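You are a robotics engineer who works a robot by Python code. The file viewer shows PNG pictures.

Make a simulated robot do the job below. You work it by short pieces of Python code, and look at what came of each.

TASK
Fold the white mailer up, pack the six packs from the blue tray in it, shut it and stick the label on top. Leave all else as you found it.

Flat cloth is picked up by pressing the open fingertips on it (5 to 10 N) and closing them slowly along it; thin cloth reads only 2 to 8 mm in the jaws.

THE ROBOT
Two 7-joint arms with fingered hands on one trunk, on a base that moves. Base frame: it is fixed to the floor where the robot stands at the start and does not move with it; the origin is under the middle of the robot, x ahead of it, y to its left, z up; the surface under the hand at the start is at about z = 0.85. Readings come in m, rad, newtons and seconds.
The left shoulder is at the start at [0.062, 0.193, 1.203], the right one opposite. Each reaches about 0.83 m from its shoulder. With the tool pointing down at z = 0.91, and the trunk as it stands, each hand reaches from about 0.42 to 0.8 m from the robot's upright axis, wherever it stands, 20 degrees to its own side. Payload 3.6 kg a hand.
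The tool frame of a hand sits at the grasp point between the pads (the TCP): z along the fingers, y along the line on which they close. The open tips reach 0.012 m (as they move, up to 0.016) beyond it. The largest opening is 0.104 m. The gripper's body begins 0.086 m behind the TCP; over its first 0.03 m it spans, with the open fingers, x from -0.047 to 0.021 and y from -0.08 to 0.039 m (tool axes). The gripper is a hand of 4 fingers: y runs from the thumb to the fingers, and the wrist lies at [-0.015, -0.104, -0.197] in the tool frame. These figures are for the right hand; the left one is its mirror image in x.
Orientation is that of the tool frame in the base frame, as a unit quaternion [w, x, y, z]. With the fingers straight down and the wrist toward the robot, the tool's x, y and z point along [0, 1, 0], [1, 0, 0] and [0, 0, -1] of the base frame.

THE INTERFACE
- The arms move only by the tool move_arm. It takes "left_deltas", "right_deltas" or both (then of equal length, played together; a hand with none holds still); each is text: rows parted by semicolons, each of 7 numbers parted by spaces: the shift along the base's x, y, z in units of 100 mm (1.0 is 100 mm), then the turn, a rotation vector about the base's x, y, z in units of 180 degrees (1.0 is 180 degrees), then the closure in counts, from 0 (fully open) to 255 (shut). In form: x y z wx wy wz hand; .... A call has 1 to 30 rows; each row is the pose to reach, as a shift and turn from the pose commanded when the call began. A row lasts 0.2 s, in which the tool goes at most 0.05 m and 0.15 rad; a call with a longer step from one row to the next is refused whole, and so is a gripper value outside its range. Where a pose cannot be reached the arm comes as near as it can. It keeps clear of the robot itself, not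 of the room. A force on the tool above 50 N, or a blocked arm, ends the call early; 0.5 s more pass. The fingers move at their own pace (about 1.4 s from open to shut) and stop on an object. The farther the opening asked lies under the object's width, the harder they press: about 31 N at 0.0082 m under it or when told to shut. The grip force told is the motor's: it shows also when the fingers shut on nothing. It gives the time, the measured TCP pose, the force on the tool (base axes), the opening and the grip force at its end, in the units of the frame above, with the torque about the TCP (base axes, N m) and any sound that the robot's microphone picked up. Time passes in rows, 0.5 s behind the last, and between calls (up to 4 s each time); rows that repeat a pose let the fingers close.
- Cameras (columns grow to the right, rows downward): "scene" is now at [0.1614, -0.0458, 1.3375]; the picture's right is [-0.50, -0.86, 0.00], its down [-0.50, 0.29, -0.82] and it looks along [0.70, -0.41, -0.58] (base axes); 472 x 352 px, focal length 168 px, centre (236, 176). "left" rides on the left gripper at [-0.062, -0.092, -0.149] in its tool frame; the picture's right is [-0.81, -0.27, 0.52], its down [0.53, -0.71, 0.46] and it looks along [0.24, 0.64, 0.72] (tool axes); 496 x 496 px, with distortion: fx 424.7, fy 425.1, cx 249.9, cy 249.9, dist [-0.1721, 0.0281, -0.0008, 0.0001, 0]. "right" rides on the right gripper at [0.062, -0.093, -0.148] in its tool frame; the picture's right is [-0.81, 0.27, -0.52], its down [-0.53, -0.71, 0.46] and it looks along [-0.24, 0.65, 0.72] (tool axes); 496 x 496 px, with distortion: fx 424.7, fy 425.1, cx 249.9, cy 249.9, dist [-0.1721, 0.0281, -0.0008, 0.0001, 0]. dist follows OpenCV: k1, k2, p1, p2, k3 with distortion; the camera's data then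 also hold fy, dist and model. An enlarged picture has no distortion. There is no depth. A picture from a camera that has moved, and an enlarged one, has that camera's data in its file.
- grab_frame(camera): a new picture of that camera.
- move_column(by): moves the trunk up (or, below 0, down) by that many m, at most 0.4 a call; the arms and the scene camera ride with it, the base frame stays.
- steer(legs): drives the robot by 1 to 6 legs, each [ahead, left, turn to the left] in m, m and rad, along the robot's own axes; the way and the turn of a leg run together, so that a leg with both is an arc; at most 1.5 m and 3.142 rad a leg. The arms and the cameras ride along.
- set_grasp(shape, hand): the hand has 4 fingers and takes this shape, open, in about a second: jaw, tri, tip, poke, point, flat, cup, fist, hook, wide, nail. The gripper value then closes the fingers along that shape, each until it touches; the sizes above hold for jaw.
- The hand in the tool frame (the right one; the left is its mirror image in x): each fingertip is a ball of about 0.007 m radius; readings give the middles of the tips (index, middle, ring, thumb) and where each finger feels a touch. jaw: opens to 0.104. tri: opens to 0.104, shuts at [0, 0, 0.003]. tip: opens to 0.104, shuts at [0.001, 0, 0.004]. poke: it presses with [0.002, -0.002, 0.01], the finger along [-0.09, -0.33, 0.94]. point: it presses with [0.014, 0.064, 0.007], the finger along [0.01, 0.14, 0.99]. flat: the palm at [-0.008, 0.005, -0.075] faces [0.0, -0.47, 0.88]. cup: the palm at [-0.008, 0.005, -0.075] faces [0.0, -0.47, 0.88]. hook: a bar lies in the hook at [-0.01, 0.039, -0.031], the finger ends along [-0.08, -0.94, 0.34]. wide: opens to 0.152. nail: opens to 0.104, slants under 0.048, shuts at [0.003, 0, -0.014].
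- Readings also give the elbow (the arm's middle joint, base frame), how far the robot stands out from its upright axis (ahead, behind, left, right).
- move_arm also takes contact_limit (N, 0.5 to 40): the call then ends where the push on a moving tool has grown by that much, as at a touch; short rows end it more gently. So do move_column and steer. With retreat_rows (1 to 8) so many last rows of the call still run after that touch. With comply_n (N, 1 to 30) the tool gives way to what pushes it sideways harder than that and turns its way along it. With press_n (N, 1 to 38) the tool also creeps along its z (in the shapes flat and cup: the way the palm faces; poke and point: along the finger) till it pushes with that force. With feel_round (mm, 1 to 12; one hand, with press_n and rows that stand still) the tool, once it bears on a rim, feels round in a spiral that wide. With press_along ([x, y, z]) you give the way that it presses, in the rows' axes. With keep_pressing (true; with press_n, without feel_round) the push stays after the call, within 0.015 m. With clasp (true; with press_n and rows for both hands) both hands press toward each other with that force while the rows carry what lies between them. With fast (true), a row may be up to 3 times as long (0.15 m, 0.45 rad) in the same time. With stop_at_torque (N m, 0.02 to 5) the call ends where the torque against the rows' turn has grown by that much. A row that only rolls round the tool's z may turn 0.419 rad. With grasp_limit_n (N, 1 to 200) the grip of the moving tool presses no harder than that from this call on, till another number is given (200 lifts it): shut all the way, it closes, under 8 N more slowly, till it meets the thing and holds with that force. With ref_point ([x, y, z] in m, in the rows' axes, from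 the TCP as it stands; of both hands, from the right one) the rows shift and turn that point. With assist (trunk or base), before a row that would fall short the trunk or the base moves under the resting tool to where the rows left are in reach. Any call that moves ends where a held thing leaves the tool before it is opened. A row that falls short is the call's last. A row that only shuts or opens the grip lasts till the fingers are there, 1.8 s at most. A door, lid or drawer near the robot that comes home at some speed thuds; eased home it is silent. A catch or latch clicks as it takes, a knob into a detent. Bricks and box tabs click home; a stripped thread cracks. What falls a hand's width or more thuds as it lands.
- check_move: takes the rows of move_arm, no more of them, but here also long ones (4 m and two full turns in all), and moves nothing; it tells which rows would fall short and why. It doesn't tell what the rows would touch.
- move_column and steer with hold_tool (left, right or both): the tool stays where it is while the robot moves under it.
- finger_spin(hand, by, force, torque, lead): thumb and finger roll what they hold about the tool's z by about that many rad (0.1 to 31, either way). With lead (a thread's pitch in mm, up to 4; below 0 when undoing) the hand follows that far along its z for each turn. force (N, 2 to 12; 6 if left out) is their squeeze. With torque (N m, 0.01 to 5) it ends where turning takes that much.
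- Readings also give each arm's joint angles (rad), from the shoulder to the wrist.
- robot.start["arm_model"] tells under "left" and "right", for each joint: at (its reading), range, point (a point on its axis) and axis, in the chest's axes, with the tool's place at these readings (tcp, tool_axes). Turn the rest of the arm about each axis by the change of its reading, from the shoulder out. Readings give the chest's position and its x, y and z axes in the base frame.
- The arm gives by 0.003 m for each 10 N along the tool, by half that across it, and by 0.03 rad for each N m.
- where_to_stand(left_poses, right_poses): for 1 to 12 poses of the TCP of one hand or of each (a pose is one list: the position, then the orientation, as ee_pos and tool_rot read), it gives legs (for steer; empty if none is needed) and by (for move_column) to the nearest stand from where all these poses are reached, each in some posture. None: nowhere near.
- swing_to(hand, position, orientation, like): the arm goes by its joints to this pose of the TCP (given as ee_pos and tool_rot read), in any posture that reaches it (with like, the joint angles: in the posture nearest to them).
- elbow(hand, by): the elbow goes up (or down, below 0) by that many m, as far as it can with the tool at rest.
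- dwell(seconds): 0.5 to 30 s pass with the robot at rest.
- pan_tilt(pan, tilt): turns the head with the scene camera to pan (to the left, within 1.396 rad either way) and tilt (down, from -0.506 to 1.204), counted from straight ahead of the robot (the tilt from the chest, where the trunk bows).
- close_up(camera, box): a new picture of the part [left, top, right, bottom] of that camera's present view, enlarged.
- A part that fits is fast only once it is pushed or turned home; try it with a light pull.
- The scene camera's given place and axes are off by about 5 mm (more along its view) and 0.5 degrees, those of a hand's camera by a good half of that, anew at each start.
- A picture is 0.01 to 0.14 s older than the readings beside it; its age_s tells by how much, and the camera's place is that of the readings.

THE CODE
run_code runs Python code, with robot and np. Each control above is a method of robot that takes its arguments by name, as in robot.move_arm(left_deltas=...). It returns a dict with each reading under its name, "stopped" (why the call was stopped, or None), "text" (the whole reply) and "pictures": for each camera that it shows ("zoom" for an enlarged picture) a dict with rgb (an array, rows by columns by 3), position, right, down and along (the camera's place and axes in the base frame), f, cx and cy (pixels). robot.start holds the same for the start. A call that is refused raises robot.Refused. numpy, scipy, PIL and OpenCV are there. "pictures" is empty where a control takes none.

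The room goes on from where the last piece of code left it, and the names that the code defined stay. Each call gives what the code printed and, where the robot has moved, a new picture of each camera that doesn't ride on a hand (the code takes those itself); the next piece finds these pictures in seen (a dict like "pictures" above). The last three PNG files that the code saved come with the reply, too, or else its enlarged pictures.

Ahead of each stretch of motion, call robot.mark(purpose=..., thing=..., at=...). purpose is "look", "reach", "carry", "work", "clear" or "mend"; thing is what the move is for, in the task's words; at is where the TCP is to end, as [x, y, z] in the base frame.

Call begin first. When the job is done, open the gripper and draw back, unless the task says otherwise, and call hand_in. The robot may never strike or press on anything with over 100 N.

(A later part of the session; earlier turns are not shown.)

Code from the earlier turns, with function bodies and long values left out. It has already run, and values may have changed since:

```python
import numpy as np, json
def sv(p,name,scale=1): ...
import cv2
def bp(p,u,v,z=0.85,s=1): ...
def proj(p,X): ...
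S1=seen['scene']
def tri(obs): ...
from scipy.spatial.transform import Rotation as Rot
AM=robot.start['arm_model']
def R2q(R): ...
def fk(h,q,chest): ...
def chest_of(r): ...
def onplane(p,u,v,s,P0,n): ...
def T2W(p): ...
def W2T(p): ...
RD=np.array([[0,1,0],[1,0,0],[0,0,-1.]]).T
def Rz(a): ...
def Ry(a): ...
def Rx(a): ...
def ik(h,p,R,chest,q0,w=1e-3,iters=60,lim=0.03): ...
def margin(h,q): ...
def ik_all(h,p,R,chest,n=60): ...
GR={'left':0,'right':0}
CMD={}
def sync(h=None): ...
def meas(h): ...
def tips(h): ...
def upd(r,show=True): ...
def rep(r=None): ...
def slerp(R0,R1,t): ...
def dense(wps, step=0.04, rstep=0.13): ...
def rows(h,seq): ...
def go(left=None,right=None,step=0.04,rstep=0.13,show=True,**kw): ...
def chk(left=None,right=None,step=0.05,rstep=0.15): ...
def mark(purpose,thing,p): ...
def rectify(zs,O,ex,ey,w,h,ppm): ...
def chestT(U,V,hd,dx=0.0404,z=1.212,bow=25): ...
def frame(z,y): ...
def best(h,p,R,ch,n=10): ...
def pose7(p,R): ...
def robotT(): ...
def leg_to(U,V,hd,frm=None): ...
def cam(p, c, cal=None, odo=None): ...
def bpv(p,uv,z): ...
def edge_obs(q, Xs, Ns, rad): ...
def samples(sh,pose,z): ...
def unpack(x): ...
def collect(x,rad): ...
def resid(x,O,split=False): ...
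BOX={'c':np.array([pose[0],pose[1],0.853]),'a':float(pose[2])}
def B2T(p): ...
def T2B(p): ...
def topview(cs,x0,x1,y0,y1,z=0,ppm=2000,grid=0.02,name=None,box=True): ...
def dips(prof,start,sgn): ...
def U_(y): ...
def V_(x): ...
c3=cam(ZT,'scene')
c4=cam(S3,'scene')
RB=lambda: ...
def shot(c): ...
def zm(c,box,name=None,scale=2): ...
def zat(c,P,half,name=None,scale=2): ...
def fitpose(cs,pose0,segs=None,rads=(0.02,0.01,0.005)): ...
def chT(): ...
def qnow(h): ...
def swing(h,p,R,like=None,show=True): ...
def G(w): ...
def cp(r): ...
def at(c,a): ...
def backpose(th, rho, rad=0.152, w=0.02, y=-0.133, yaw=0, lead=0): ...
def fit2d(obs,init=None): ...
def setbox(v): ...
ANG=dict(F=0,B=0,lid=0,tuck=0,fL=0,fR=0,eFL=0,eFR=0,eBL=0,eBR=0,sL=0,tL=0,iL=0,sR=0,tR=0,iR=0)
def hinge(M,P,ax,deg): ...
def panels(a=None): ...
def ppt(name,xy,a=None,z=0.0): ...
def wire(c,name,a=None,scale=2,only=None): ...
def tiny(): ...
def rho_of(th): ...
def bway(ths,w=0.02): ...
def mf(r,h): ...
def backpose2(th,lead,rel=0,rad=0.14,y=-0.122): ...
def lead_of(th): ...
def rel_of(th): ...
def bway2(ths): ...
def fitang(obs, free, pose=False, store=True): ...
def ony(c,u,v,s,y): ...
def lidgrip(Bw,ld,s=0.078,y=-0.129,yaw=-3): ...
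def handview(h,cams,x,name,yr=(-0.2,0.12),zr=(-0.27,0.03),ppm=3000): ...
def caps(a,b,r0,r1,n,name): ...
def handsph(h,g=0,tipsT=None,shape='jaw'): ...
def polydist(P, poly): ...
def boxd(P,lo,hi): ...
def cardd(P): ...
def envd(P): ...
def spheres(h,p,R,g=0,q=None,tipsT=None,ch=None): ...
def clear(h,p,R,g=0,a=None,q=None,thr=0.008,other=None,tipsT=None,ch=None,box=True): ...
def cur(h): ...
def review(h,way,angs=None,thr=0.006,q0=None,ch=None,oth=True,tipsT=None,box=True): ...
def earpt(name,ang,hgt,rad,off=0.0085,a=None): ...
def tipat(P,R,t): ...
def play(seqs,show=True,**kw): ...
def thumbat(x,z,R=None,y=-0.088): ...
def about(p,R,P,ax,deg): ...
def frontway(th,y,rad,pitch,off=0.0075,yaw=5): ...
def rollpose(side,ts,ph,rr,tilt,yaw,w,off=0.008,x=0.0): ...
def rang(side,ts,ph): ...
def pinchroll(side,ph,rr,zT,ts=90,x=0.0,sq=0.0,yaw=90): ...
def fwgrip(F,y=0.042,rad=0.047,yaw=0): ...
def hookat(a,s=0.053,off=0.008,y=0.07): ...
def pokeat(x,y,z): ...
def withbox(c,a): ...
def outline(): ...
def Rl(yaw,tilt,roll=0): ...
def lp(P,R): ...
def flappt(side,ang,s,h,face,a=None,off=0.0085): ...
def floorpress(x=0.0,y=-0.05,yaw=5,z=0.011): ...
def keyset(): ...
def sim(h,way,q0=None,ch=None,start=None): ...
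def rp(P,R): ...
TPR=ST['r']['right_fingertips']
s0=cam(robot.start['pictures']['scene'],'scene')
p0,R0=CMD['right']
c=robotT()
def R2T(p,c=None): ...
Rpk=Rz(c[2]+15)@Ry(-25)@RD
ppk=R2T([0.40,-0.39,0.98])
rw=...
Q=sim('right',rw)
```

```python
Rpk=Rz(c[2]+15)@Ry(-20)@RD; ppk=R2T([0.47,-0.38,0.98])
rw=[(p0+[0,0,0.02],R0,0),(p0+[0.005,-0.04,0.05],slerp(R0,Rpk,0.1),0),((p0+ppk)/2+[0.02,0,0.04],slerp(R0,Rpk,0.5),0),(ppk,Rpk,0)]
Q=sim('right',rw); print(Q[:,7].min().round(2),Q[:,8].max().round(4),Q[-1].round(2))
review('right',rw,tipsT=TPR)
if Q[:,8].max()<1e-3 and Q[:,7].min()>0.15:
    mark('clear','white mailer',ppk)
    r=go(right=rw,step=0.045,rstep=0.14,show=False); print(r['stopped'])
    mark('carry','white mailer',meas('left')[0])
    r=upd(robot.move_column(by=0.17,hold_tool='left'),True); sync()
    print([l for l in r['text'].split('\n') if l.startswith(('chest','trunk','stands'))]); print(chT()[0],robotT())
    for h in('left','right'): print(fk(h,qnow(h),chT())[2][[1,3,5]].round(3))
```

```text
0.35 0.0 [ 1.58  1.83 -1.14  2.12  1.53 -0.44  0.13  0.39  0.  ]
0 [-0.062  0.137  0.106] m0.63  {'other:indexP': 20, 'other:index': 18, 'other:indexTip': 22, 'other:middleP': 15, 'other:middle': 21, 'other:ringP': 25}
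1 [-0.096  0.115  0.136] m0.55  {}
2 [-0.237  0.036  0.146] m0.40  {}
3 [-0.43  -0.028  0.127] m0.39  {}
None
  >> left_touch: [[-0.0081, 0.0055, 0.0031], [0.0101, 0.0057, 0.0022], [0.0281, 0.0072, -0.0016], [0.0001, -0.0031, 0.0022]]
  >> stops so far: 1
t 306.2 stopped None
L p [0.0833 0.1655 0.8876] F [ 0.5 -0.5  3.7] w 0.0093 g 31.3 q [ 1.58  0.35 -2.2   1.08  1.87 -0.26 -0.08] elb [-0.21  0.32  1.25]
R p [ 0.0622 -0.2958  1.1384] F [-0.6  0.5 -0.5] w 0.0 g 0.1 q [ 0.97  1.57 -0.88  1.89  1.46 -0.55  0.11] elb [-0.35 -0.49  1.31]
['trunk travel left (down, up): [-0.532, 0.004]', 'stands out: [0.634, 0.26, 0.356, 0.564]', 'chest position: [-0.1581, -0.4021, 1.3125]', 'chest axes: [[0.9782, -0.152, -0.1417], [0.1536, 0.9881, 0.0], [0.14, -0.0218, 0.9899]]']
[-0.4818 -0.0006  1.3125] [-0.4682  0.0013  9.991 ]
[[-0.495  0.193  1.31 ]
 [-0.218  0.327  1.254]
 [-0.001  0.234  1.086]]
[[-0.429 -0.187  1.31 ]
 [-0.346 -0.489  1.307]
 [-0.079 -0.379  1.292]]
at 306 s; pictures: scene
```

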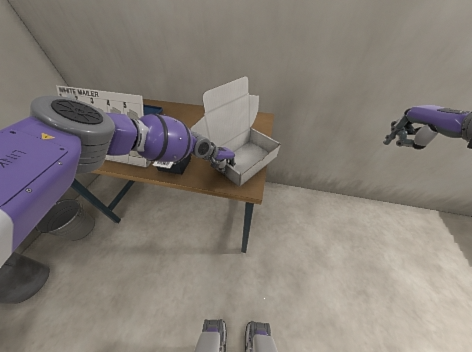

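```python
s0=shot('scene'); print('cam rel',Rz(-robotT()[2])@(s0['position']-R2T([0,0,0])), 'toe',Rz(-robotT()[2])@(bp(s0,214,320,0.08,1)-R2T([0,0,0])))
def swivel(h,q,ch):
    P=fk(h,q,ch)[2]; S,E,W=P[1],P[3],P[5]; a=(W-S)/np.linalg.norm(W-S); up=np.array([0,0,1.])-a*a[2]; up/=np.linalg.norm(up); out=np.cross(up,a)*(1 if h=='left' else -1); e=E-S
    return np.degrees(np.arctan2(e@up,e@out))
def ik_sw(h,p,R,ch,q0,sw,iters=40):
    m=AM[h]; q=np.array(q0,float).copy(); lo=m['rg'][:,0]+0.02; hi=m['rg'][:,1]-0.02
    for it in range(iters):
        pp,RR,P,Ax=fk(h,q,ch); s=swivel(h,q,ch)
        e=np.r_[p-pp,0.3*Rot.from_matrix(R@RR.T).as_rotvec(),0.1*np.radians((sw-s+180)%360-180)]
        if np.linalg.norm(e)<3e-4: break
        js=np.array([0.1*np.radians(swivel(h,q+1e-4*np.eye(7)[k],ch)-s)/1e-4 if k<4 else 0 for k in range(7)])
        J=np.vstack([np.cross(Ax,pp-P).T,0.3*Ax.T,js]); dq=np.linalg.solve(J.T@J+1e-4*np.eye(7),J.T@e)
        mx=np.abs(dq).max(); dq*=min(1,0.4/mx); q=np.clip(q+dq,lo,hi)
    return q,np.linalg.norm(e)
def cardclr(h,p,R,g,q,ch):
    C,rr,nm=spheres(h,p,R,g,q,None,ch); d=cardd(C)-rr; return float(d.min()),nm[int(d.argmin())]
print('swivel now',swivel('left',qnow('left'),chT()))
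def hand(U,V,yaw,tilt=0,z=0.872): return np.array([U,V,z]),Rz(yaw)@Ry(tilt)@RD
T={'yel':[hand(0.49,0.865,-45),hand(0.49,0.865,45)],'pur':[hand(0.345,0.80,-38,10),hand(0.345,0.80,52,10)],'ora':[hand(0.48,0.99,-73),hand(0.48,0.99,17)],'teal':[hand(0.49,1.06,0),hand(0.49,1.06,-90)],'red':[hand(0.37,0.935,-45),hand(0.37,0.935,20,15)],'six':[hand(0.37,1.04,-45),hand(0.37,1.04,10,10)],
 'boxR':[hand(0.41,0.45,0,0),hand(0.41,0.45,-45),hand(0.41,0.45,-90)],'boxL':[hand(0.41,0.59,0,5),hand(0.41,0.59,-45),hand(0.41,0.59,-90)],'wall':[hand(0.40,0.65,-90,0,0.888)]}
qs=np.array([1.5,0.6,-1.8,1.2,1.2,-0.5,0.3])
for name,ch in (('top(-0.1,0.68)',chestT(-0.1,0.68,0,dx=-0.014,z=1.3125,bow=8)),('mid(-0.1,0.68)',chestT(-0.1,0.68,0,dx=0.02,z=1.26,bow=18))):
    print(name)
    for k,L in T.items():
        o=[]
        for p,R in L:
            t=[]
            for sw in (0,25,50):
                q,e=ik_sw('left',p,R,ch,qs,sw); t.append('  --  ' if e>2e-3 else '%3d/%.1f'%(cardclr('left',p,R,60,q,ch)[0]*1000,margin('left',q).min()))
            o.append(' '.join(t))
        print(' ',k,' | '.join(o))
tiny()
```

```text
cam rel [0.0907 0.0052 1.4191] toe [0.0894 0.1318 0.08  ]
swivel now 31.57038682897903
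top(-0.1,0.68)
  yel   7/0.7  35/0.4   --   |   3/0.7  45/0.5  70/0.1
  pur -33/0.9   0/0.4   --   | -20/0.5   3/0.4   --  
  ora   --     --     --   |  20/1.1  35/0.6  49/0.1
  teal  69/0.8  75/0.7  78/0.1 |   --     --     --  
  red  29/1.1  32/0.6   --   | -14/0.9   4/0.5   --  
  six  99/1.0  99/0.5   --   |  46/1.0  50/0.6   --  
  boxR   --     --     --   |   --     --     --   |   --     --     --  
  boxL   4/0.4  22/0.3  26/0.0 |   1/0.6  33/0.4  42/0.0 |   6/0.3  21/0.2   --  
  wall  15/0.6  54/0.3   --  
mid(-0.1,0.68)
  yel  35/1.1  60/0.5   --   |  -8/0.6  51/0.5  85/0.0
  pur -27/0.6   3/0.4   --   | -13/0.4  10/0.4  22/0.0
  ora  13/0.4  21/0.2   --   |  37/1.0  48/0.5   --  
  teal  89/1.2  95/0.5   --   |   --     --     --  
  red  39/0.8  40/0.4   --   |  -5/0.7   8/0.4   --  
  six  99/1.0  99/0.5   --   |  54/0.8  57/0.4   --  
  boxR   --     --     --   |  -9/0.2  32/0.1   --   |   --     --     --  
  boxL   0/0.5  37/0.4  37/0.1 |  -6/0.7  49/0.4  55/0.1 |  -3/0.6  46/0.4   --  
  wall   0/0.8  62/0.5   --
at 306 s; pictures: none.png
```

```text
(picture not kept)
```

```python
import time
PK0={'yel':(0.49,0.865,45),'pur':(0.345,0.80,-38),'ora':(0.48,0.99,17),'teal':(0.49,1.06,0),'red':(0.37,0.935,20),'six':(0.37,1.04,10)}
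LV={'top':dict(dx=-0.014,z=1.3125,bow=8),'mid':dict(dx=0.02,z=1.26,bow=18),'low':dict(dx=0.0404,z=1.212,bow=25)}
QS={'left':np.array([1.5,0.6,-1.6,1.2,1.2,-0.5,0.3]),'right':np.array([1.5,0.6,-1.3,1.2,1.4,-0.7,-0.3])}
def score(h,p,R,ch,sws=(5,25)):
    S=fk(h,QS[h],ch)[2][1]; wr=p+R@np.array([0.015 if h=='left' else -0.015,-0.104,-0.197]); d=np.linalg.norm(wr-S)
    if d>0.578 or d<0.3: return -99,None
    b=(-99,None)
    for sw in sws:
        q,e=ik_sw(h,p,R,ch,QS[h],sw,25)
        if e<2e-3 and margin(h,q).min()>0.25:
            c=round(cardclr(h,p,R,60,q,ch)[0]*1000)
            if c>b[0]: b=(c,sw)
    return b
t0=time.time()
for h,sts in (('right',[(-0.12,0.88,30),(-0.12,0.80,40),(-0.10,0.9,15)]),('left',[(-0.12,0.85,-30),(-0.1,0.75,-15)])):
    for st in sts:
        for lv in ('top','mid'):
            ch=chestT(*st,**LV[lv]); o={}
            for k,(U,V,a) in PK0.items():
                c=[(score(h,*hand(U,V,yw,tl),ch),yw,tl) for yw in [a+90*j for j in (-2,-1,0,1,2)] if (-30<yw<135 if h=='right' else -135<yw<30) for tl in (0,)]
                o[k]=[(yw,s[0]) for s,yw,tl in c if s[0]>-99]
            bx=[(0.36,0.25),(0.36,0.35),(0.4,0.45)] if h=='right' else [(0.41,0.5),(0.41,0.6)]
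            for b in bx: o[b]=[(yw,score(h,*hand(*b,yw),ch)[0]) for yw in ((-30,0,30) if h=='right' else (-45,-90))]
            print(h,st,lv,o,round(time.time()-t0))
tiny()
```

```text
right (-0.12, 0.88, 30) top {'yel': [(45, 86)], 'pur': [(52, 1)], 'ora': [(17, 84)], 'teal': [(0, 62)], 'red': [(20, 15), (110, 85)], 'six': [(10, 9), (100, 81)], (0.36, 0.25): [(-30, -99), (0, -99), (30, -99)], (0.36, 0.35): [(-30, 85), (0, 123), (30, 133)], (0.4, 0.45): [(-30, 14), (0, 51), (30, 85)]} 1
right (-0.12, 0.88, 30) mid {'yel': [(45, 67)], 'pur': [(52, -29)], 'ora': [(17, 68), (107, 49)], 'teal': [(0, 61), (90, 47)], 'red': [(20, 22), (110, 70)], 'six': [(10, 20), (100, 66)], (0.36, 0.25): [(-30, 147), (0, -99), (30, -99)], (0.36, 0.35): [(-30, 87), (0, 124), (30, 128)], (0.4, 0.45): [(-30, 18), (0, 54), (30, 90)]} 1
right (-0.12, 0.8, 40) top {'yel': [(45, 93)], 'pur': [(52, 19)], 'ora': [(17, 86)], 'teal': [], 'red': [(20, 24), (110, 92)], 'six': [(10, 11), (100, 84)], (0.36, 0.25): [(-30, -99), (0, -99), (30, -99)], (0.36, 0.35): [(-30, -99), (0, -99), (30, -99)], (0.4, 0.45): [(-30, 33), (0, -99), (30, 106)]} 2
right (-0.12, 0.8, 40) mid {'yel': [(45, 70)], 'pur': [(52, 3)], 'ora': [(17, 67), (107, 49)], 'teal': [(0, 56), (90, 46)], 'red': [(20, 24), (110, 69)], 'six': [(10, 23), (100, 66)], (0.36, 0.25): [(-30, -99), (0, -99), (30, -99)], (0.36, 0.35): [(-30, -99), (0, -99), (30, 153)], (0.4, 0.45): [(-30, 35), (0, 71), (30, 106)]} 3
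right (-0.1, 0.9, 15) top {'yel': [(45, 71)], 'pur': [(52, -4)], 'ora': [(17, 72)], 'teal': [], 'red': [(20, 7), (110, 74)], 'six': [(10, 1), (100, 69)], (0.36, 0.25): [(-30, 139), (0, -99), (30, -99)], (0.36, 0.35): [(-30, 84), (0, 122), (30, -99)], (0.4, 0.45): [(-30, 17), (0, 53), (30, 86)]} 3
right (-0.1, 0.9, 15) mid {'yel': [(45, 62)], 'pur': [(52, -2)], 'ora': [(17, 64)], 'teal': [(0, 49)], 'red': [(20, 16), (110, 63)], 'six': [(10, 13), (100, 61)], (0.36, 0.25): [(-30, 147), (0, -99), (30, -99)], (0.36, 0.35): [(-30, 89), (0, 124), (30, 136)], (0.4, 0.45): [(-30, 19), (0, 53), (30, 88)]} 4
left (-0.12, 0.85, -30) top {'yel': [(-45, 114)], 'pur': [(-128, 105), (-38, 9)], 'ora': [(-73, 161), (17, 88)], 'teal': [(0, 140)], 'red': [(-70, 79), (20, 2)], 'six': [(-80, 168), (10, 42)], (0.41, 0.5): [(-45, -99), (-90, -99)], (0.41, 0.6): [(-45, 58), (-90, -99)]} 4
left (-0.12, 0.85, -30) mid {'yel': [(-45, 118)], 'pur': [(-128, 94), (-38, 16)], 'ora': [(-73, 140), (17, 94)], 'teal': [(-90, 132), (0, 144)], 'red': [(-70, 79), (20, 8)], 'six': [(-80, 168), (10, 42)], (0.41, 0.5): [(-45, 41), (-90, -99)], (0.41, 0.6): [(-45, 65), (-90, 57)]} 5
left (-0.1, 0.75, -15) top {'yel': [(-45, 88)], 'pur': [(-128, 79), (-38, -8)], 'ora': [(17, 68)], 'teal': [(0, 117)], 'red': [(-70, 79), (20, -17)], 'six': [(-80, 154), (10, 42)], (0.41, 0.5): [(-45, 38), (-90, -99)], (0.41, 0.6): [(-45, 55), (-90, 58)]} 5
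left (-0.1, 0.75, -15) mid {'yel': [(-45, 98)], 'pur': [(-128, 80), (-38, -3)], 'ora': [(-73, 107), (17, 75)], 'teal': [(0, 123)], 'red': [(-70, 79), (20, -12)], 'six': [(-80, 159), (10, 42)], (0.41, 0.5): [(-45, 53), (-90, 37)], (0.41, 0.6): [(-45, 67), (-90, 57)]} 6
at 306 s; pictures: none.png
```

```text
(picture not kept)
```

```python
zb=zm('scene',[190,70,300,195]); 
withbox((0.217,0.11),62); wire(zb,'b.png')
c=robotT(); l0,lR=CMD['left']
Rlp=Rz(c[2]-12)@Ry(-45)@RD; plp=R2T([0.44,0.36,1.25])
lw=[(l0,lR,150),(l0+[0,0,0.085],lR,150),(l0+[-0.05,0.035,0.17],slerp(lR,Rlp,0.25),150),(l0+[-0.11,0.14,0.28],slerp(lR,Rlp,0.65),150),(plp,Rlp,150)]
review('left',lw); Q=sim('left',lw); print(Q[:,7].min().round(2),Q[:,8].max().round(4),Q[-1].round(2)); print(fk('left',Q[-1,:7],chT())[2][[1,3,5]].round(3))
```

```text
0 [-0.014  0.144  0.035] m0.38  {'eFL:indexTip': 5, 'iL:index': 5, 'iL:indexTip': 2, 'iL:middleTip': 3, 'iL:ringTip': 5}
1 [-0.014  0.144  0.12 ] m0.31  {}
2 [-0.006  0.205  0.205] m0.33  {}
3 [0.058 0.307 0.315] m0.33  {}
4 [0.137 0.429 0.397] m0.30  {}
0.08 0.0001 [ 2.17  1.84 -1.92  2.22  0.95 -0.34  0.58  0.3   0.  ]
[[-0.495  0.193  1.31 ]
 [-0.595  0.488  1.276]
 [-0.31   0.455  1.316]]
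at 306 s; pictures: b.png
```

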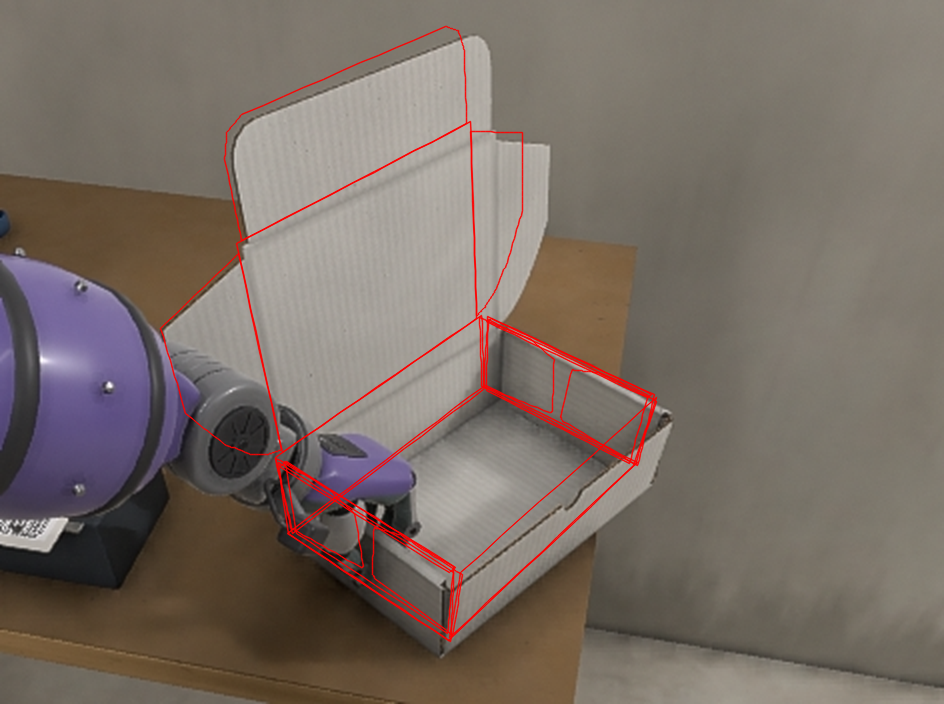

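```python
obs=[(zb,441,657,2,'sL',(-.088,.1336),-0.003),(zb,655,483,2,'sR',(-.088,-.1336),-0.003),(zb,562,508,2,'F',(-.1652,.011),-0.0015),(zb,581,491,2,'F',(-.1652,-.011),-0.0015),(zb,441,582,2,'sL',(-.088,.2115),-0.003),(zb,241,245,2,'lid',(.338,.1224),0),(zb,495,134,2,'lid',(.338,-.1224),0),(zb,549,146,2,'fR',(.305,-.1916),0),(zb,493,322,2,'B',(.1652,-.13),0)]
fitang(obs,['F','B','lid'],pose=True)
for yw,pos in ((-12,[0.44,0.36,1.25]),(-5,[0.48,0.36,1.25]),(-20,[0.46,0.33,1.24]),(0,[0.46,0.40,1.24])):
    for tl in (-45,-30):
        Rlp=Rz(c[2]+yw)@Ry(tl)@RD; plp=R2T(pos)
        lw=[(l0,lR,150),(l0+[0,0,0.085],lR,150),(l0+[-0.04,0.03,0.17],slerp(lR,Rlp,0.25),150),((l0*0.45+plp*0.55)+[0,-0.02,0.085],slerp(lR,Rlp,0.65),150),(plp,Rlp,150)]
        Q=sim('left',lw); i=Q[:,7].argmin(); print(yw,pos,tl,Q[:,7].min().round(2),margin('left',Q[i,:7]).argmin(),Q[-1].round(2))
tiny()
```

```text
{'F': 85.0, 'B': 73.0, 'lid': 16.2} [203.1 101.2  57.3] res px [2.2 2.2 3.3 0.9 7.1 1.5 4.2 0.6 2.2]
-12 [0.44, 0.36, 1.25] -45 0.13 2 [ 2.14  1.84 -1.9   2.22  0.94 -0.33  0.59  0.3   0.  ]
-12 [0.44, 0.36, 1.25] -30 0.03 2 [ 2.76  1.77 -2.29  2.14  1.29 -0.8   0.31  0.2   0.  ]
-5 [0.48, 0.36, 1.25] -45 0.1 2 [ 2.17  1.69 -1.97  2.18  0.46 -0.46  1.11  0.33  0.  ]
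-5 [0.48, 0.36, 1.25] -30 0.06 2 [ 2.66  1.59 -2.3   2.09  1.05 -0.72  0.66  0.26  0.  ]
-20 [0.46, 0.33, 1.24] -45 0.1 2 [ 2.14  1.74 -1.97  2.13  1.23 -0.21  0.3   0.38  0.  ]
-20 [0.46, 0.33, 1.24] -30 0.03 2 [ 2.84  1.66 -2.47  2.07  1.44 -0.65  0.17  0.09  0.  ]
0 [0.46, 0.4, 1.24] -45 0.08 2 [ 2.17  1.8  -1.97  2.19  0.46 -0.47  1.06  0.32  0.  ]
0 [0.46, 0.4, 1.24] -30 0.07 2 [ 2.64  1.72 -2.24  2.1   1.02 -0.8   0.6   0.33  0.  ]
at 306 s; pictures: none.png
```

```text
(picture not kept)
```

```python
ANG.update(B=84,lid=4)
Rlp=Rz(c[2]-12)@Ry(-52)@RD; plp=R2T([0.46,0.36,1.25])
lw=[(l0,lR,150),(l0+[0,0,0.085],slerp(lR,Rlp,0.08),150),(l0+[-0.04,0.03,0.17],slerp(lR,Rlp,0.42),150),((l0*0.45+plp*0.55)+[0,-0.02,0.075],slerp(lR,Rlp,0.78),150),(plp,Rlp,150)]
review('left',lw); Q=sim('left',lw); print(Q[:,7].min().round(2),Q[-1].round(2))
s=dense({'left':lw},0.05,0.15); t=robot.check_move(left_deltas=rows('left',s['left']))['text']; print(t[:200])
# the right hand's grasp and turn from the next stand
st=(-0.2,0.27,0); ch=chestT(*st,**LV['top']); BOX0=dict(BOX); qq=qnow('right')
for cc,a,lag in (((0.203,0.101),57.3,12),((0.25,0.13),45,8),((0.30,0.19),25,4),((0.34,0.27),5,4),((0.35,0.35),-10,8)):
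    withbox(cc,a); p,R=fwgrip(87,y=-0.035,rad=0.04); R=Rz(lag)@R; qq,e=ik('right',p,R,ch,qq); O=outline(); D=envd(O)
    print(a,qq.round(2),round(margin('right',qq).min(),2),round(e,4),{k:round(float(D[k].min()),3) for k in('disp','card')},clear('right',p,R,255,q=qq,ch=ch,box=False))
BOX.update(BOX0)
if t.startswith('every row'):
    mark('clear','white mailer',plp)
    r=go(left=lw[:1],show=False); print(r['left_width'])
    r=go(left=lw[1:],step=0.045,rstep=0.14)
```

```text
0 [-0.011  0.136  0.035] m0.38  {}
1 [-0.011  0.136  0.12 ] m0.03  {}
2 [-0.007  0.185  0.205] m0.63  {}
3 [0.05  0.279 0.309] m0.32  {}
4 [0.13  0.417 0.397] m0.34  {}
0.03 [ 1.67  1.78 -1.61  2.17 -0.3  -0.19  1.84  0.34  0.  ]
every row is in reach
left fingertips at the last pose, as now bent (base frame): [[0.37, -0.129, 1.259], [0.376, -0.112, 1.26], [0.381, -0.094, 1.263], [0.361, -0.116, 1.246]]
57.3 [ 0.79  1.15 -1.11  1.62  1.88 -0.78 -1.15] 0.9 0.0 {'disp': 0.095, 'card': 0.251} {}
45 [ 0.86  1.11 -1.21  1.71  1.52 -0.58 -0.56] 0.8 0.0001 {'disp': 0.071, 'card': 0.199} {}
25 [ 0.79  0.9  -1.14  1.86  0.61 -0.78  0.55] 0.65 0.0 {'disp': 0.082, 'card': 0.171} {}
5 [ 0.76  0.49 -1.1   1.78  0.2  -1.22  0.98] 0.73 0.0001 {'disp': 0.078, 'card': 0.185} {}
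-10 [ 0.78  0.12 -1.14  1.54 -0.01 -1.43  1.17] 0.52 0.0 {'disp': 0.1, 'card': 0.158} {}
0.0434
  >> left joints allow a turn about the tool's z of: [5.236, -2.443]
  >> stops so far: 1
t 312.1 stopped None
L p [-0.0772  0.4364  1.2528] F [0.8 0.3 1.1] w 0.0436 g 0.1 q [ 1.54  1.78 -1.48  2.17 -0.35 -0.19  1.91] elb [-0.58  0.49  1.32]
R p [ 0.063  -0.2945  1.1392] F [ 0.4  0.1 -0.8] w 0.0 g 0.0 q [ 0.97  1.56 -0.89  1.88  1.46 -0.55  0.11] elb [-0.35 -0.49  1.31]
at 312 s; pictures: scene
```

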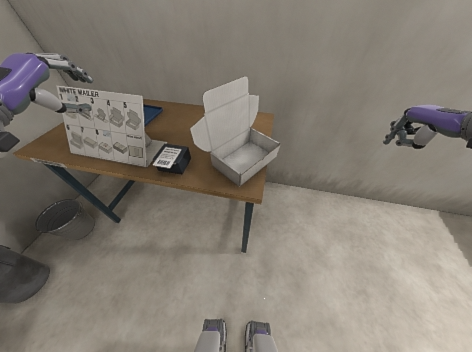

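```python
zb=zm('scene',[180,70,290,195],'a.png'); zc=zm('scene',[50,80,155,170],'b.png',2); zd=zm('scene',[140,130,205,185],'c.png',2)
```

```text
at 312 s; pictures: a.png, b.png, c.png
```

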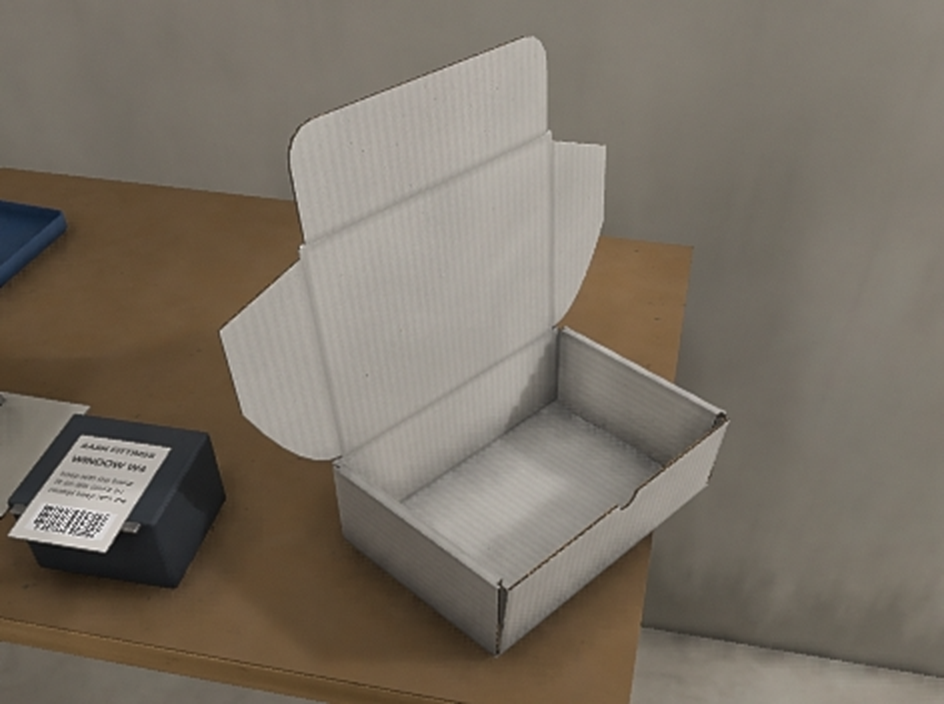

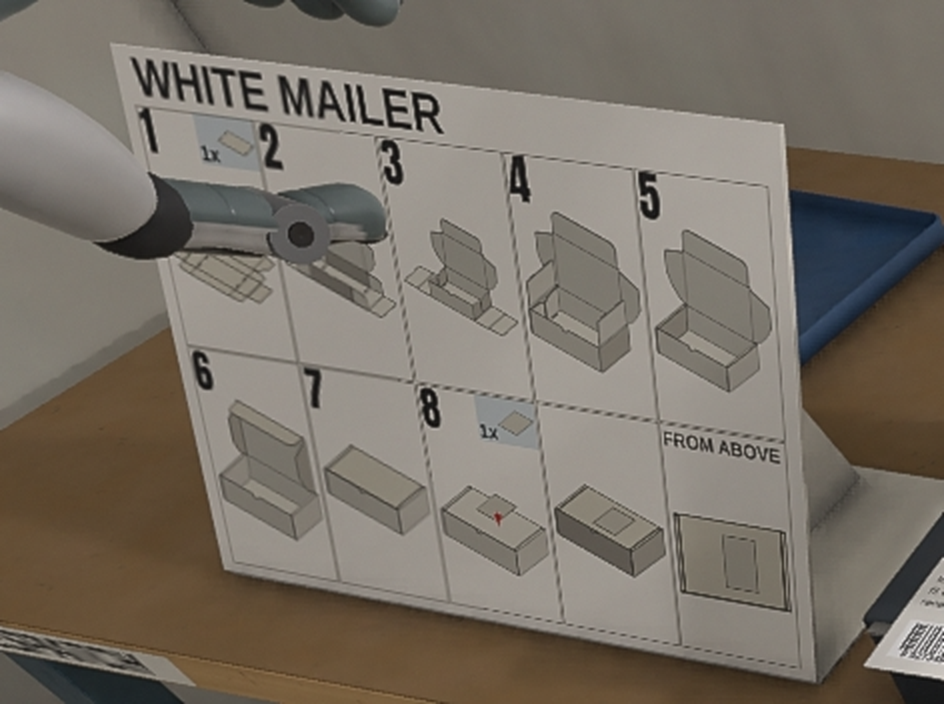

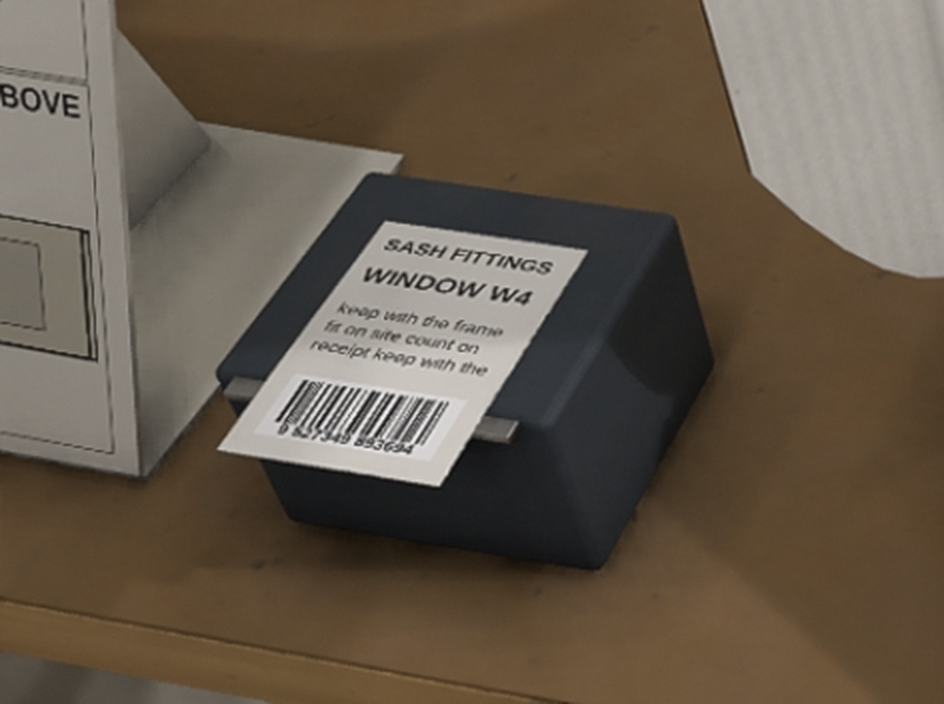

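```python
ZL1=zd; ZB1=zb
pg,Rg=fwgrip(86,y=-0.035,rad=0.04)
mark('reach','white mailer',pg)
leg=leg_to(-0.2,0.27,0); print(leg)
r=upd(robot.steer(legs=[leg]),False); print(r['stopped']); sync(); print(robotT())
r=upd(robot.set_grasp(shape='jaw',hand='right'),True); GR['right']=0
s0=shot('scene'); wire(s0,'a.png',scale=2)
```

```text
[0.291, 0.2446, -0.1744]
None
[-0.1987  0.2683 -0.666 ]
  >> stops so far: 1
t 316.1 stopped None
L p [0.2642 0.6255 1.2525] F [-1.4  0.6 -1. ] w 0.0436 g 0.0 q [ 1.54  1.78 -1.48  2.17 -0.34 -0.2   1.91] elb [-0.22  0.77  1.32]
R p [ 0.2713 -0.1177  1.1383] F [-0.8 -0.1 -0.1] w 0.0917 g 0.1 q [ 0.97  1.56 -0.89  1.88  1.46 -0.55  0.11] elb [-0.17 -0.23  1.31]
at 317 s; pictures: scene, a.png
```

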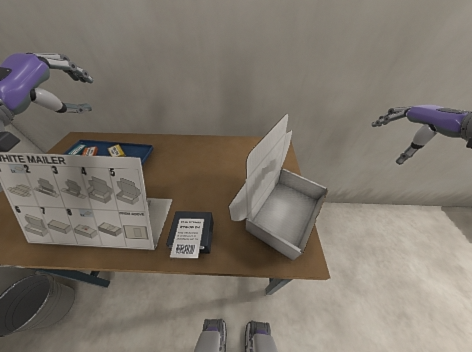

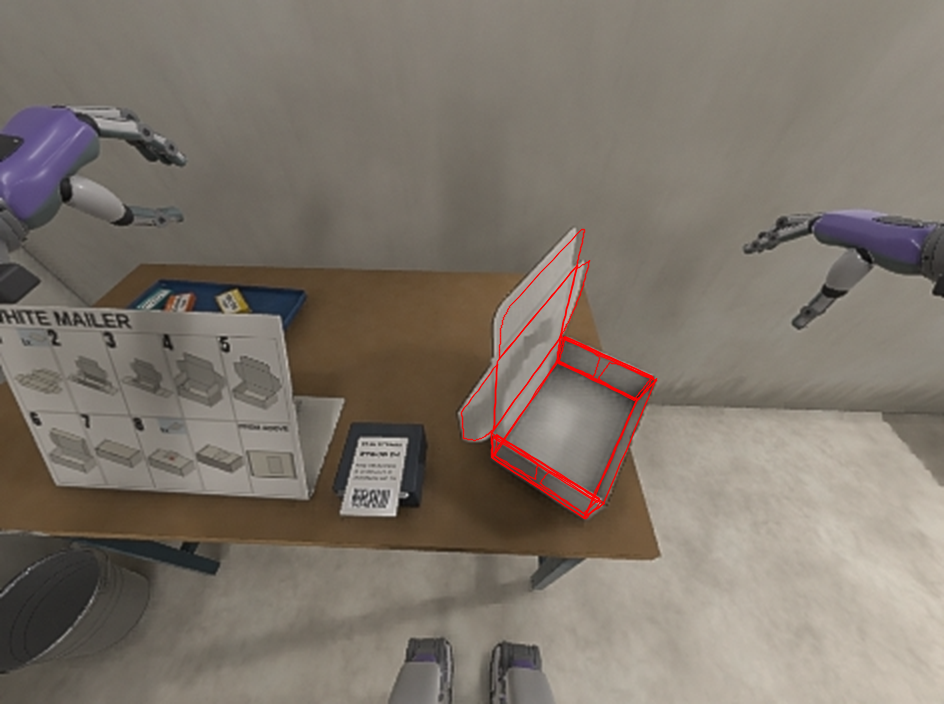

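```python
zb=zm('scene',[222,105,340,268],'a.png'); ZL2=zm('scene',[152,205,231,264],'b.png',2); ZC2=zm('scene',[95,200,174,259],'c.png',2)
```

```text
at 321 s; pictures: a.png, b.png, c.png
```

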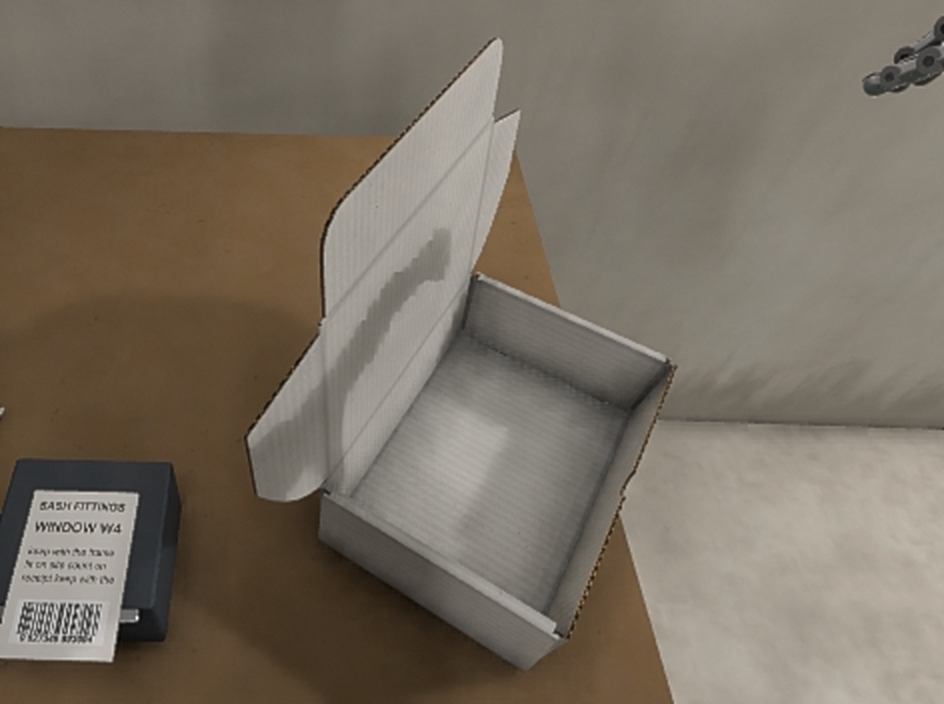

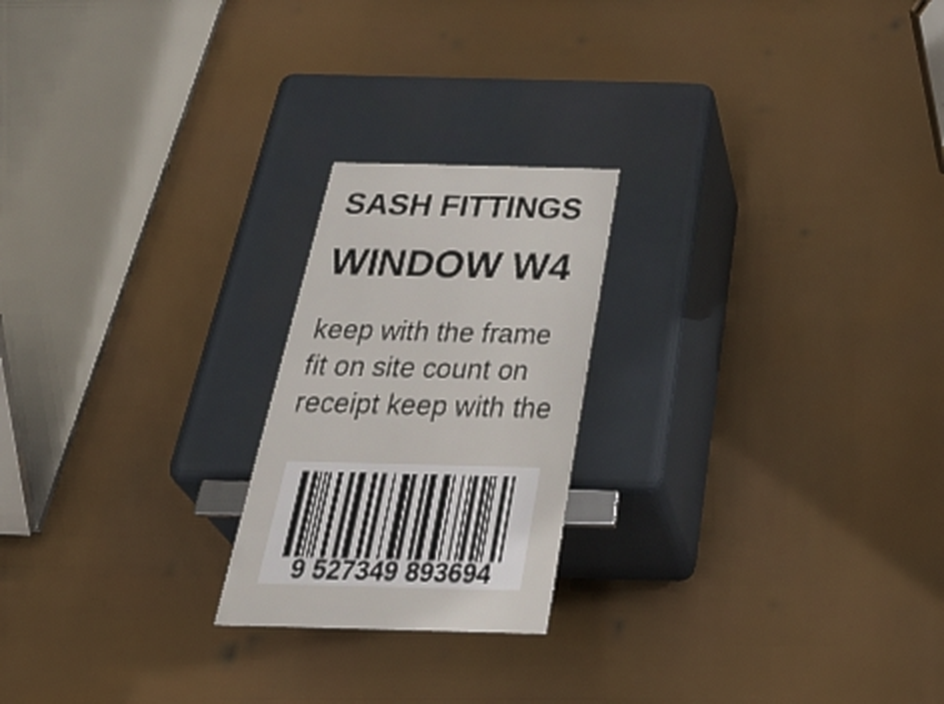

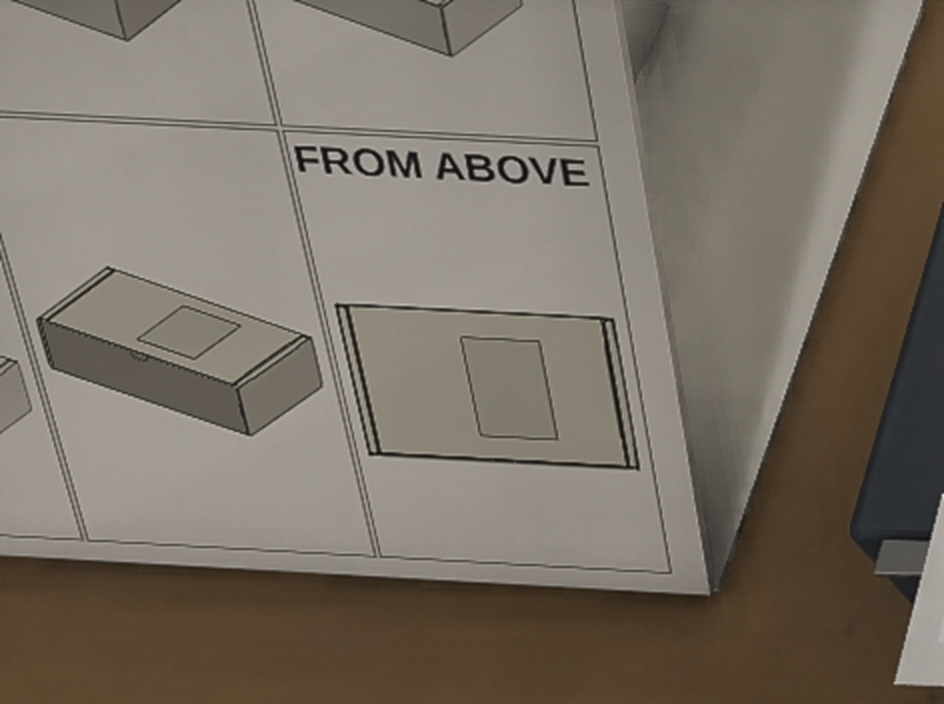

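```python
LB=[]
for n,a,b in (('farL',(386,222),(334,162)),('farR',(588,249),(620,170)),('nearR',(441,487),(546,634)),('nearL',(217,450),(215,624)),('barR',(510,442),(614,522))):
    X,e=tri([(ZL1,*a,2),(ZL2,*b,2)]); print(n,X.round(4),e); LB.append(X)
Hm=cv2.getPerspectiveTransform(np.float32([[336,304],[614,319],[639,469],[369,454]]),np.float32([[0.135,0.089],[-0.135,0.089],[-0.135,-0.089],[0.135,-0.089]]))
print(cv2.perspectiveTransform(np.float32([[[461,337],[541,341],[557,439],[481,435]]]),Hm)[0].round(4))
obs=[(zb,523,671,2,'sL',(-.088,.1336),-0.003),(zb,319,537,2,'sL',(.088,.1336),-0.003),(zb,634,473,2,'F',(-.1652,-.011),-0.0015),(zb,623,497,2,'F',(-.1652,.011),-0.0015),(zb,676,366,2,'F',(-.1652,-.13),-0.003),(zb,569,638,2,'F',(-.1652,.13),-0.003),(zb,321,322,2,'lid',(.338,.1224),0),(zb,520,110,2,'fR',(.305,-.1916),0),(zb,247,437,2,'fL',(.305,.1916),0),(zb,472,275,2,'B',(.1652,-.13),0),(zb,324,490,2,'B',(.1652,.13),0)]
fitang(obs,['F','B','lid','fL'],pose=True)
BOX0=dict(BOX); FW=ANG['F']
sync('right'); p0,R0=CMD['right']
pg,Rg=fwgrip(FW,y=-0.035,rad=0.04); Rg=Rz(8)@Rg
rw=[((p0+pg)/2+[0,0,0.045],slerp(R0,Rg,0.55),70),(pg+[0,0,0.085],Rg,140),(pg,Rg,160)]
q=review('right',rw); print(sim('right',rw)[:,7].min())
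tiny()
```

```text
farL [0.1305 0.4581 0.9262] [0.0001, 0.0001]
farR [0.1304 0.3812 0.9283] [0.0003, 0.0003]
nearR [0.0172 0.3802 0.9253] [0.0003, 0.0003]
nearL [0.0159 0.4562 0.9263] [0.0001, 0.0001]
barR [0.0429 0.3695 0.9227] [0.0001, 0.0001]
[[ 0.0185  0.0583]
 [-0.0596  0.0587]
 [-0.0578 -0.0577]
 [ 0.0178 -0.058 ]]
{'F': 84.5, 'B': 87.5, 'lid': -3.5, 'fL': -5.5} [202.  102.4  58.1] res px [0.6 2.5 1.3 2.2 0.8 0.7 0.5 1.6 0.8 0.3 1.2]
0 [-0.12  -0.105  0.207] m0.67  {}
1 [-0.091 -0.035  0.123] m0.70  {}
2 [-0.091 -0.035  0.038] m0.88  {}
0.632524443919763
at 321 s; pictures: none.png
```

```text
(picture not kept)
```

```python
mark('reach','white mailer',pg)
r=go(right=rw,step=0.04,rstep=0.14,show=False); print(r['stopped'],r.get('right_touch'))
if not r.get('bad'):
    r=go(right=[(pg,Rg,255)],show=False); print(r.get('right_touch'),r['right_width'])
    mv=[]
    for cc,a,lag in (((0.25,0.125),46,7),((0.30,0.17),28,6),((0.335,0.235),10,7),((0.35,0.30),-4,10),((0.35,0.35),-10,12)):
        withbox(cc,a); p,R=fwgrip(FW,y=-0.035,rad=0.04); mv.append((p,Rz(lag)@R,255))
    mark('carry','white mailer',mv[-1][0])
    r=go(right=mv+[mv[-1]],step=0.03,rstep=0.11)
    zb=zm('scene',[140,90,290,240]); wire(zb,'a.png')
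```

```text
None None
[[0.006, 0.0022, 0.0034], [-0.0063, -0.0002, 0.0028], [-0.0267, -0.0036, -0.0001], [0.0008, -0.0036, 0.0022]] 0.0001
  >> right_touch: [[0.0083, 0.0032, 0.004], [-0.0121, -0.0032, 0.0025], [-0.0251, -0.007, -0.0019], [0.0007, -0.0022, 0.0027]]
  >> right joints allow a turn about the tool's z of: [1.047, -2.443]
  >> stops so far: 1
t 329.8 stopped None
L p [0.2643 0.625  1.2525] F [ 0.7 -0.1  0.6] w 0.0436 g 0.0 q [ 1.54  1.77 -1.48  2.17 -0.35 -0.2   1.91] elb [-0.22  0.77  1.32]
R p [0.2529 0.3294 0.8918] F [-0.1 -0.4 -0.9] w 0.0001 g 30.8 q [ 0.69  0.12 -1.07  1.59 -0.1  -1.37  1.05] elb [-0.02  0.06  1.05]
at 330 s; pictures: scene, a.png
```

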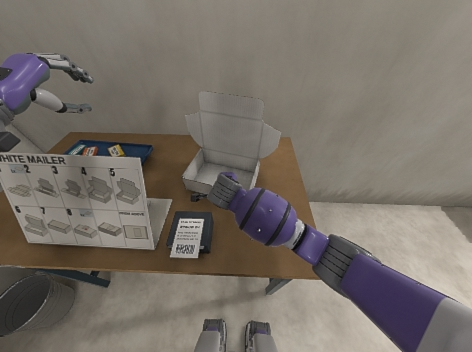

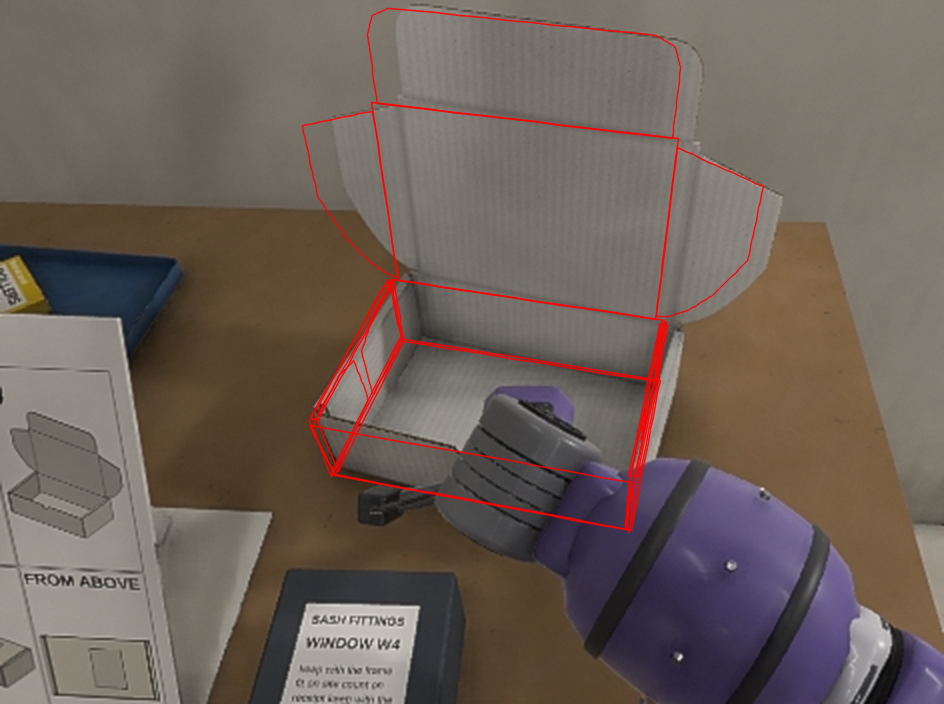

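```python
obs=[(zb,334,471,2,'sL',(-.088,.1336),-0.003),(zb,457,448,2,'F',(-.1652,.011),-0.0015),(zb,319,413,2,'F',(-.1652,.13),-0.003),(zb,398,95,2,'lid',(.338,.1224),0),(zb,699,143,2,'lid',(.338,-.1224),0),(zb,782,196,2,'fR',(.305,-.1916),0),(zb,332,116,2,'fL',(.305,.1916),0),(zb,680,328,2,'B',(.1652,-.13),0),(zb,413,272,2,'B',(.1652,.13),0)]
fitang(obs,['F','B','lid'],pose=True)
c=robotT(); p0,R0=CMD['right']
def simdrive(h,q,st0,st1,g=100,n=10,lv='top',box=True):
    out={}
    for t in np.linspace(0,1,n):
        s=np.array(st0)*(1-t)+np.array(st1)*t; ch=chestT(*s,**LV[lv]); p,R,_,_=fk(h,q,ch)
        C,rr,nm=spheres(h,p,R,g,q,None,ch); D=envd(C)
        if box:
            Cb=T2B(C)
            for k,(M,poly) in panels().items():
                if k in('lid','tuck','fL','fR'): D[k]=polydist((Cb-M[:3,3])@M[:3,:3],poly)
        for k,d in D.items(): out[k]=min(out.get(k,9),round(float((d-rr).min()),3))
    return out
ST_P=(-0.12,0.88,30)
for pos,yw,tl in (([0.44,-0.30,1.22],25,-10),([0.46,-0.28,1.2],25,-15),([0.46,-0.3,1.22],15,-20)):
    Rt=Rz(c[2]+yw)@Ry(tl)@RD; pt=R2T(pos)
    rw=[(p0,R0,130),(p0+[0,0,0.08],R0,130),(p0+[0,-0.07,0.17],slerp(R0,Rt,0.35),110),(pt,Rt,60)]
    Q=sim('right',rw); q=Q[-1,:7]; print(Q[:,7].min().round(2),q.round(2),round(swivel('right',q,chT())),fk('right',q,chT())[2][3].round(2),simdrive('right',q,c,ST_P))
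print(simdrive('left',qnow('left'),c,ST_P,150))
tiny()
```

```text
{'F': 91.1, 'B': 80.4, 'lid': 3.9} [344.8 342.6 -14.3] res px [0.5 1.9 1.  1.1 1.  1.8 1.4 1.4 0.8]
0.29 [ 0.79  1.   -0.02  2.    1.28 -1.56  0.08] -46 [-0.07 -0.19  1.19] {'table': 0.288, 'disp': 0.212, 'label': 0.213, 'card': 0.024, 'wall': 0.364, 'lid': 0.143, 'tuck': 0.095, 'fL': 0.154, 'fR': 0.151}
0.29 [ 0.71  1.03 -0.08  2.03  1.24 -1.35  0.11] -40 [-0.08 -0.19  1.19] {'table': 0.284, 'disp': 0.208, 'label': 0.208, 'card': 0.019, 'wall': 0.359, 'lid': 0.123, 'tuck': 0.078, 'fL': 0.137, 'fR': 0.134}
0.23 [ 0.63  1.07  0.02  2.11  1.11 -1.31  0.28] -39 [-0.1  -0.2   1.19] {'table': 0.286, 'disp': 0.21, 'label': 0.21, 'card': 0.022, 'wall': 0.349, 'lid': 0.14, 'tuck': 0.084, 'fL': 0.151, 'fR': 0.149}
{'table': 0.369, 'disp': 0.339, 'label': 0.345, 'card': 0.104, 'wall': 0.539, 'lid': 0.314, 'tuck': 0.294, 'fL': 0.314, 'fR': 0.468}
at 330 s; pictures: none.png
```

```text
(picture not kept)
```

```python
Rt=Rz(c[2]+25)@Ry(-12)@RD; pt=R2T([0.46,-0.28,1.2])
rw=[(p0+[0,0,0.08],R0,130),(p0+[0,-0.07,0.17],slerp(R0,Rt,0.35),110),(pt,Rt,60)]
mark('clear','white mailer',pt)
r=go(right=[(p0,R0,130)],show=False); print(r['right_width'])
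r=go(right=rw,step=0.045,rstep=0.14,show=False); print(r['stopped'],np.round(qnow('right'),2),round(swivel('right',qnow('right'),chT())))
q,e=ik_sw('right',pt,Rt,chT(),qnow('right'),20); dz=fk('right',q,chT())[2][3][2]-W2T(r['right_elbow'])[2]; print(q.round(2),e,dz)
if dz>0.02:
    mark('reach','packs',pt)
    r=upd(robot.elbow(hand='right',by=float(round(dz,3))),True)
print(round(swivel('right',qnow('right'),chT())),simdrive('right',qnow('right'),robotT(),ST_P))
zb=zm('scene',[150,85,300,215]); wire(zb,'a.png')
```

```text
0.0504
None [ 0.78  0.98 -0.1   2.    1.23 -1.45  0.1 ] -43
[ 2.95  1.18 -2.55  2.07  1.75 -0.51  0.2 ] 0.16248694601025346 0.23848515293672445
  >> right hand out of reach, approached as far as the arm can: row 1
  >> stops so far: 1
t 337.4 stopped None
L p [0.2644 0.6253 1.2527] F [-0.7 -0.1  0.6] w 0.0436 g 0.0 q [ 1.54  1.78 -1.48  2.17 -0.34 -0.2   1.9 ] elb [-0.22  0.77  1.32]
R p [ 0.2568 -0.0164  1.2025] F [-0.3 -0.4 -0.3] w 0.0792 g 0.0 q [ 2.51  1.36 -2.25  2.01  1.57 -0.77  0.23] elb [-0.12 -0.23  1.36]
3 {'table': 0.335, 'disp': 0.303, 'label': 0.319, 'card': 0.156, 'wall': 0.359, 'lid': 0.126, 'tuck': 0.08, 'fL': 0.14, 'fR': 0.137}
at 337 s; pictures: scene, a.png
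```

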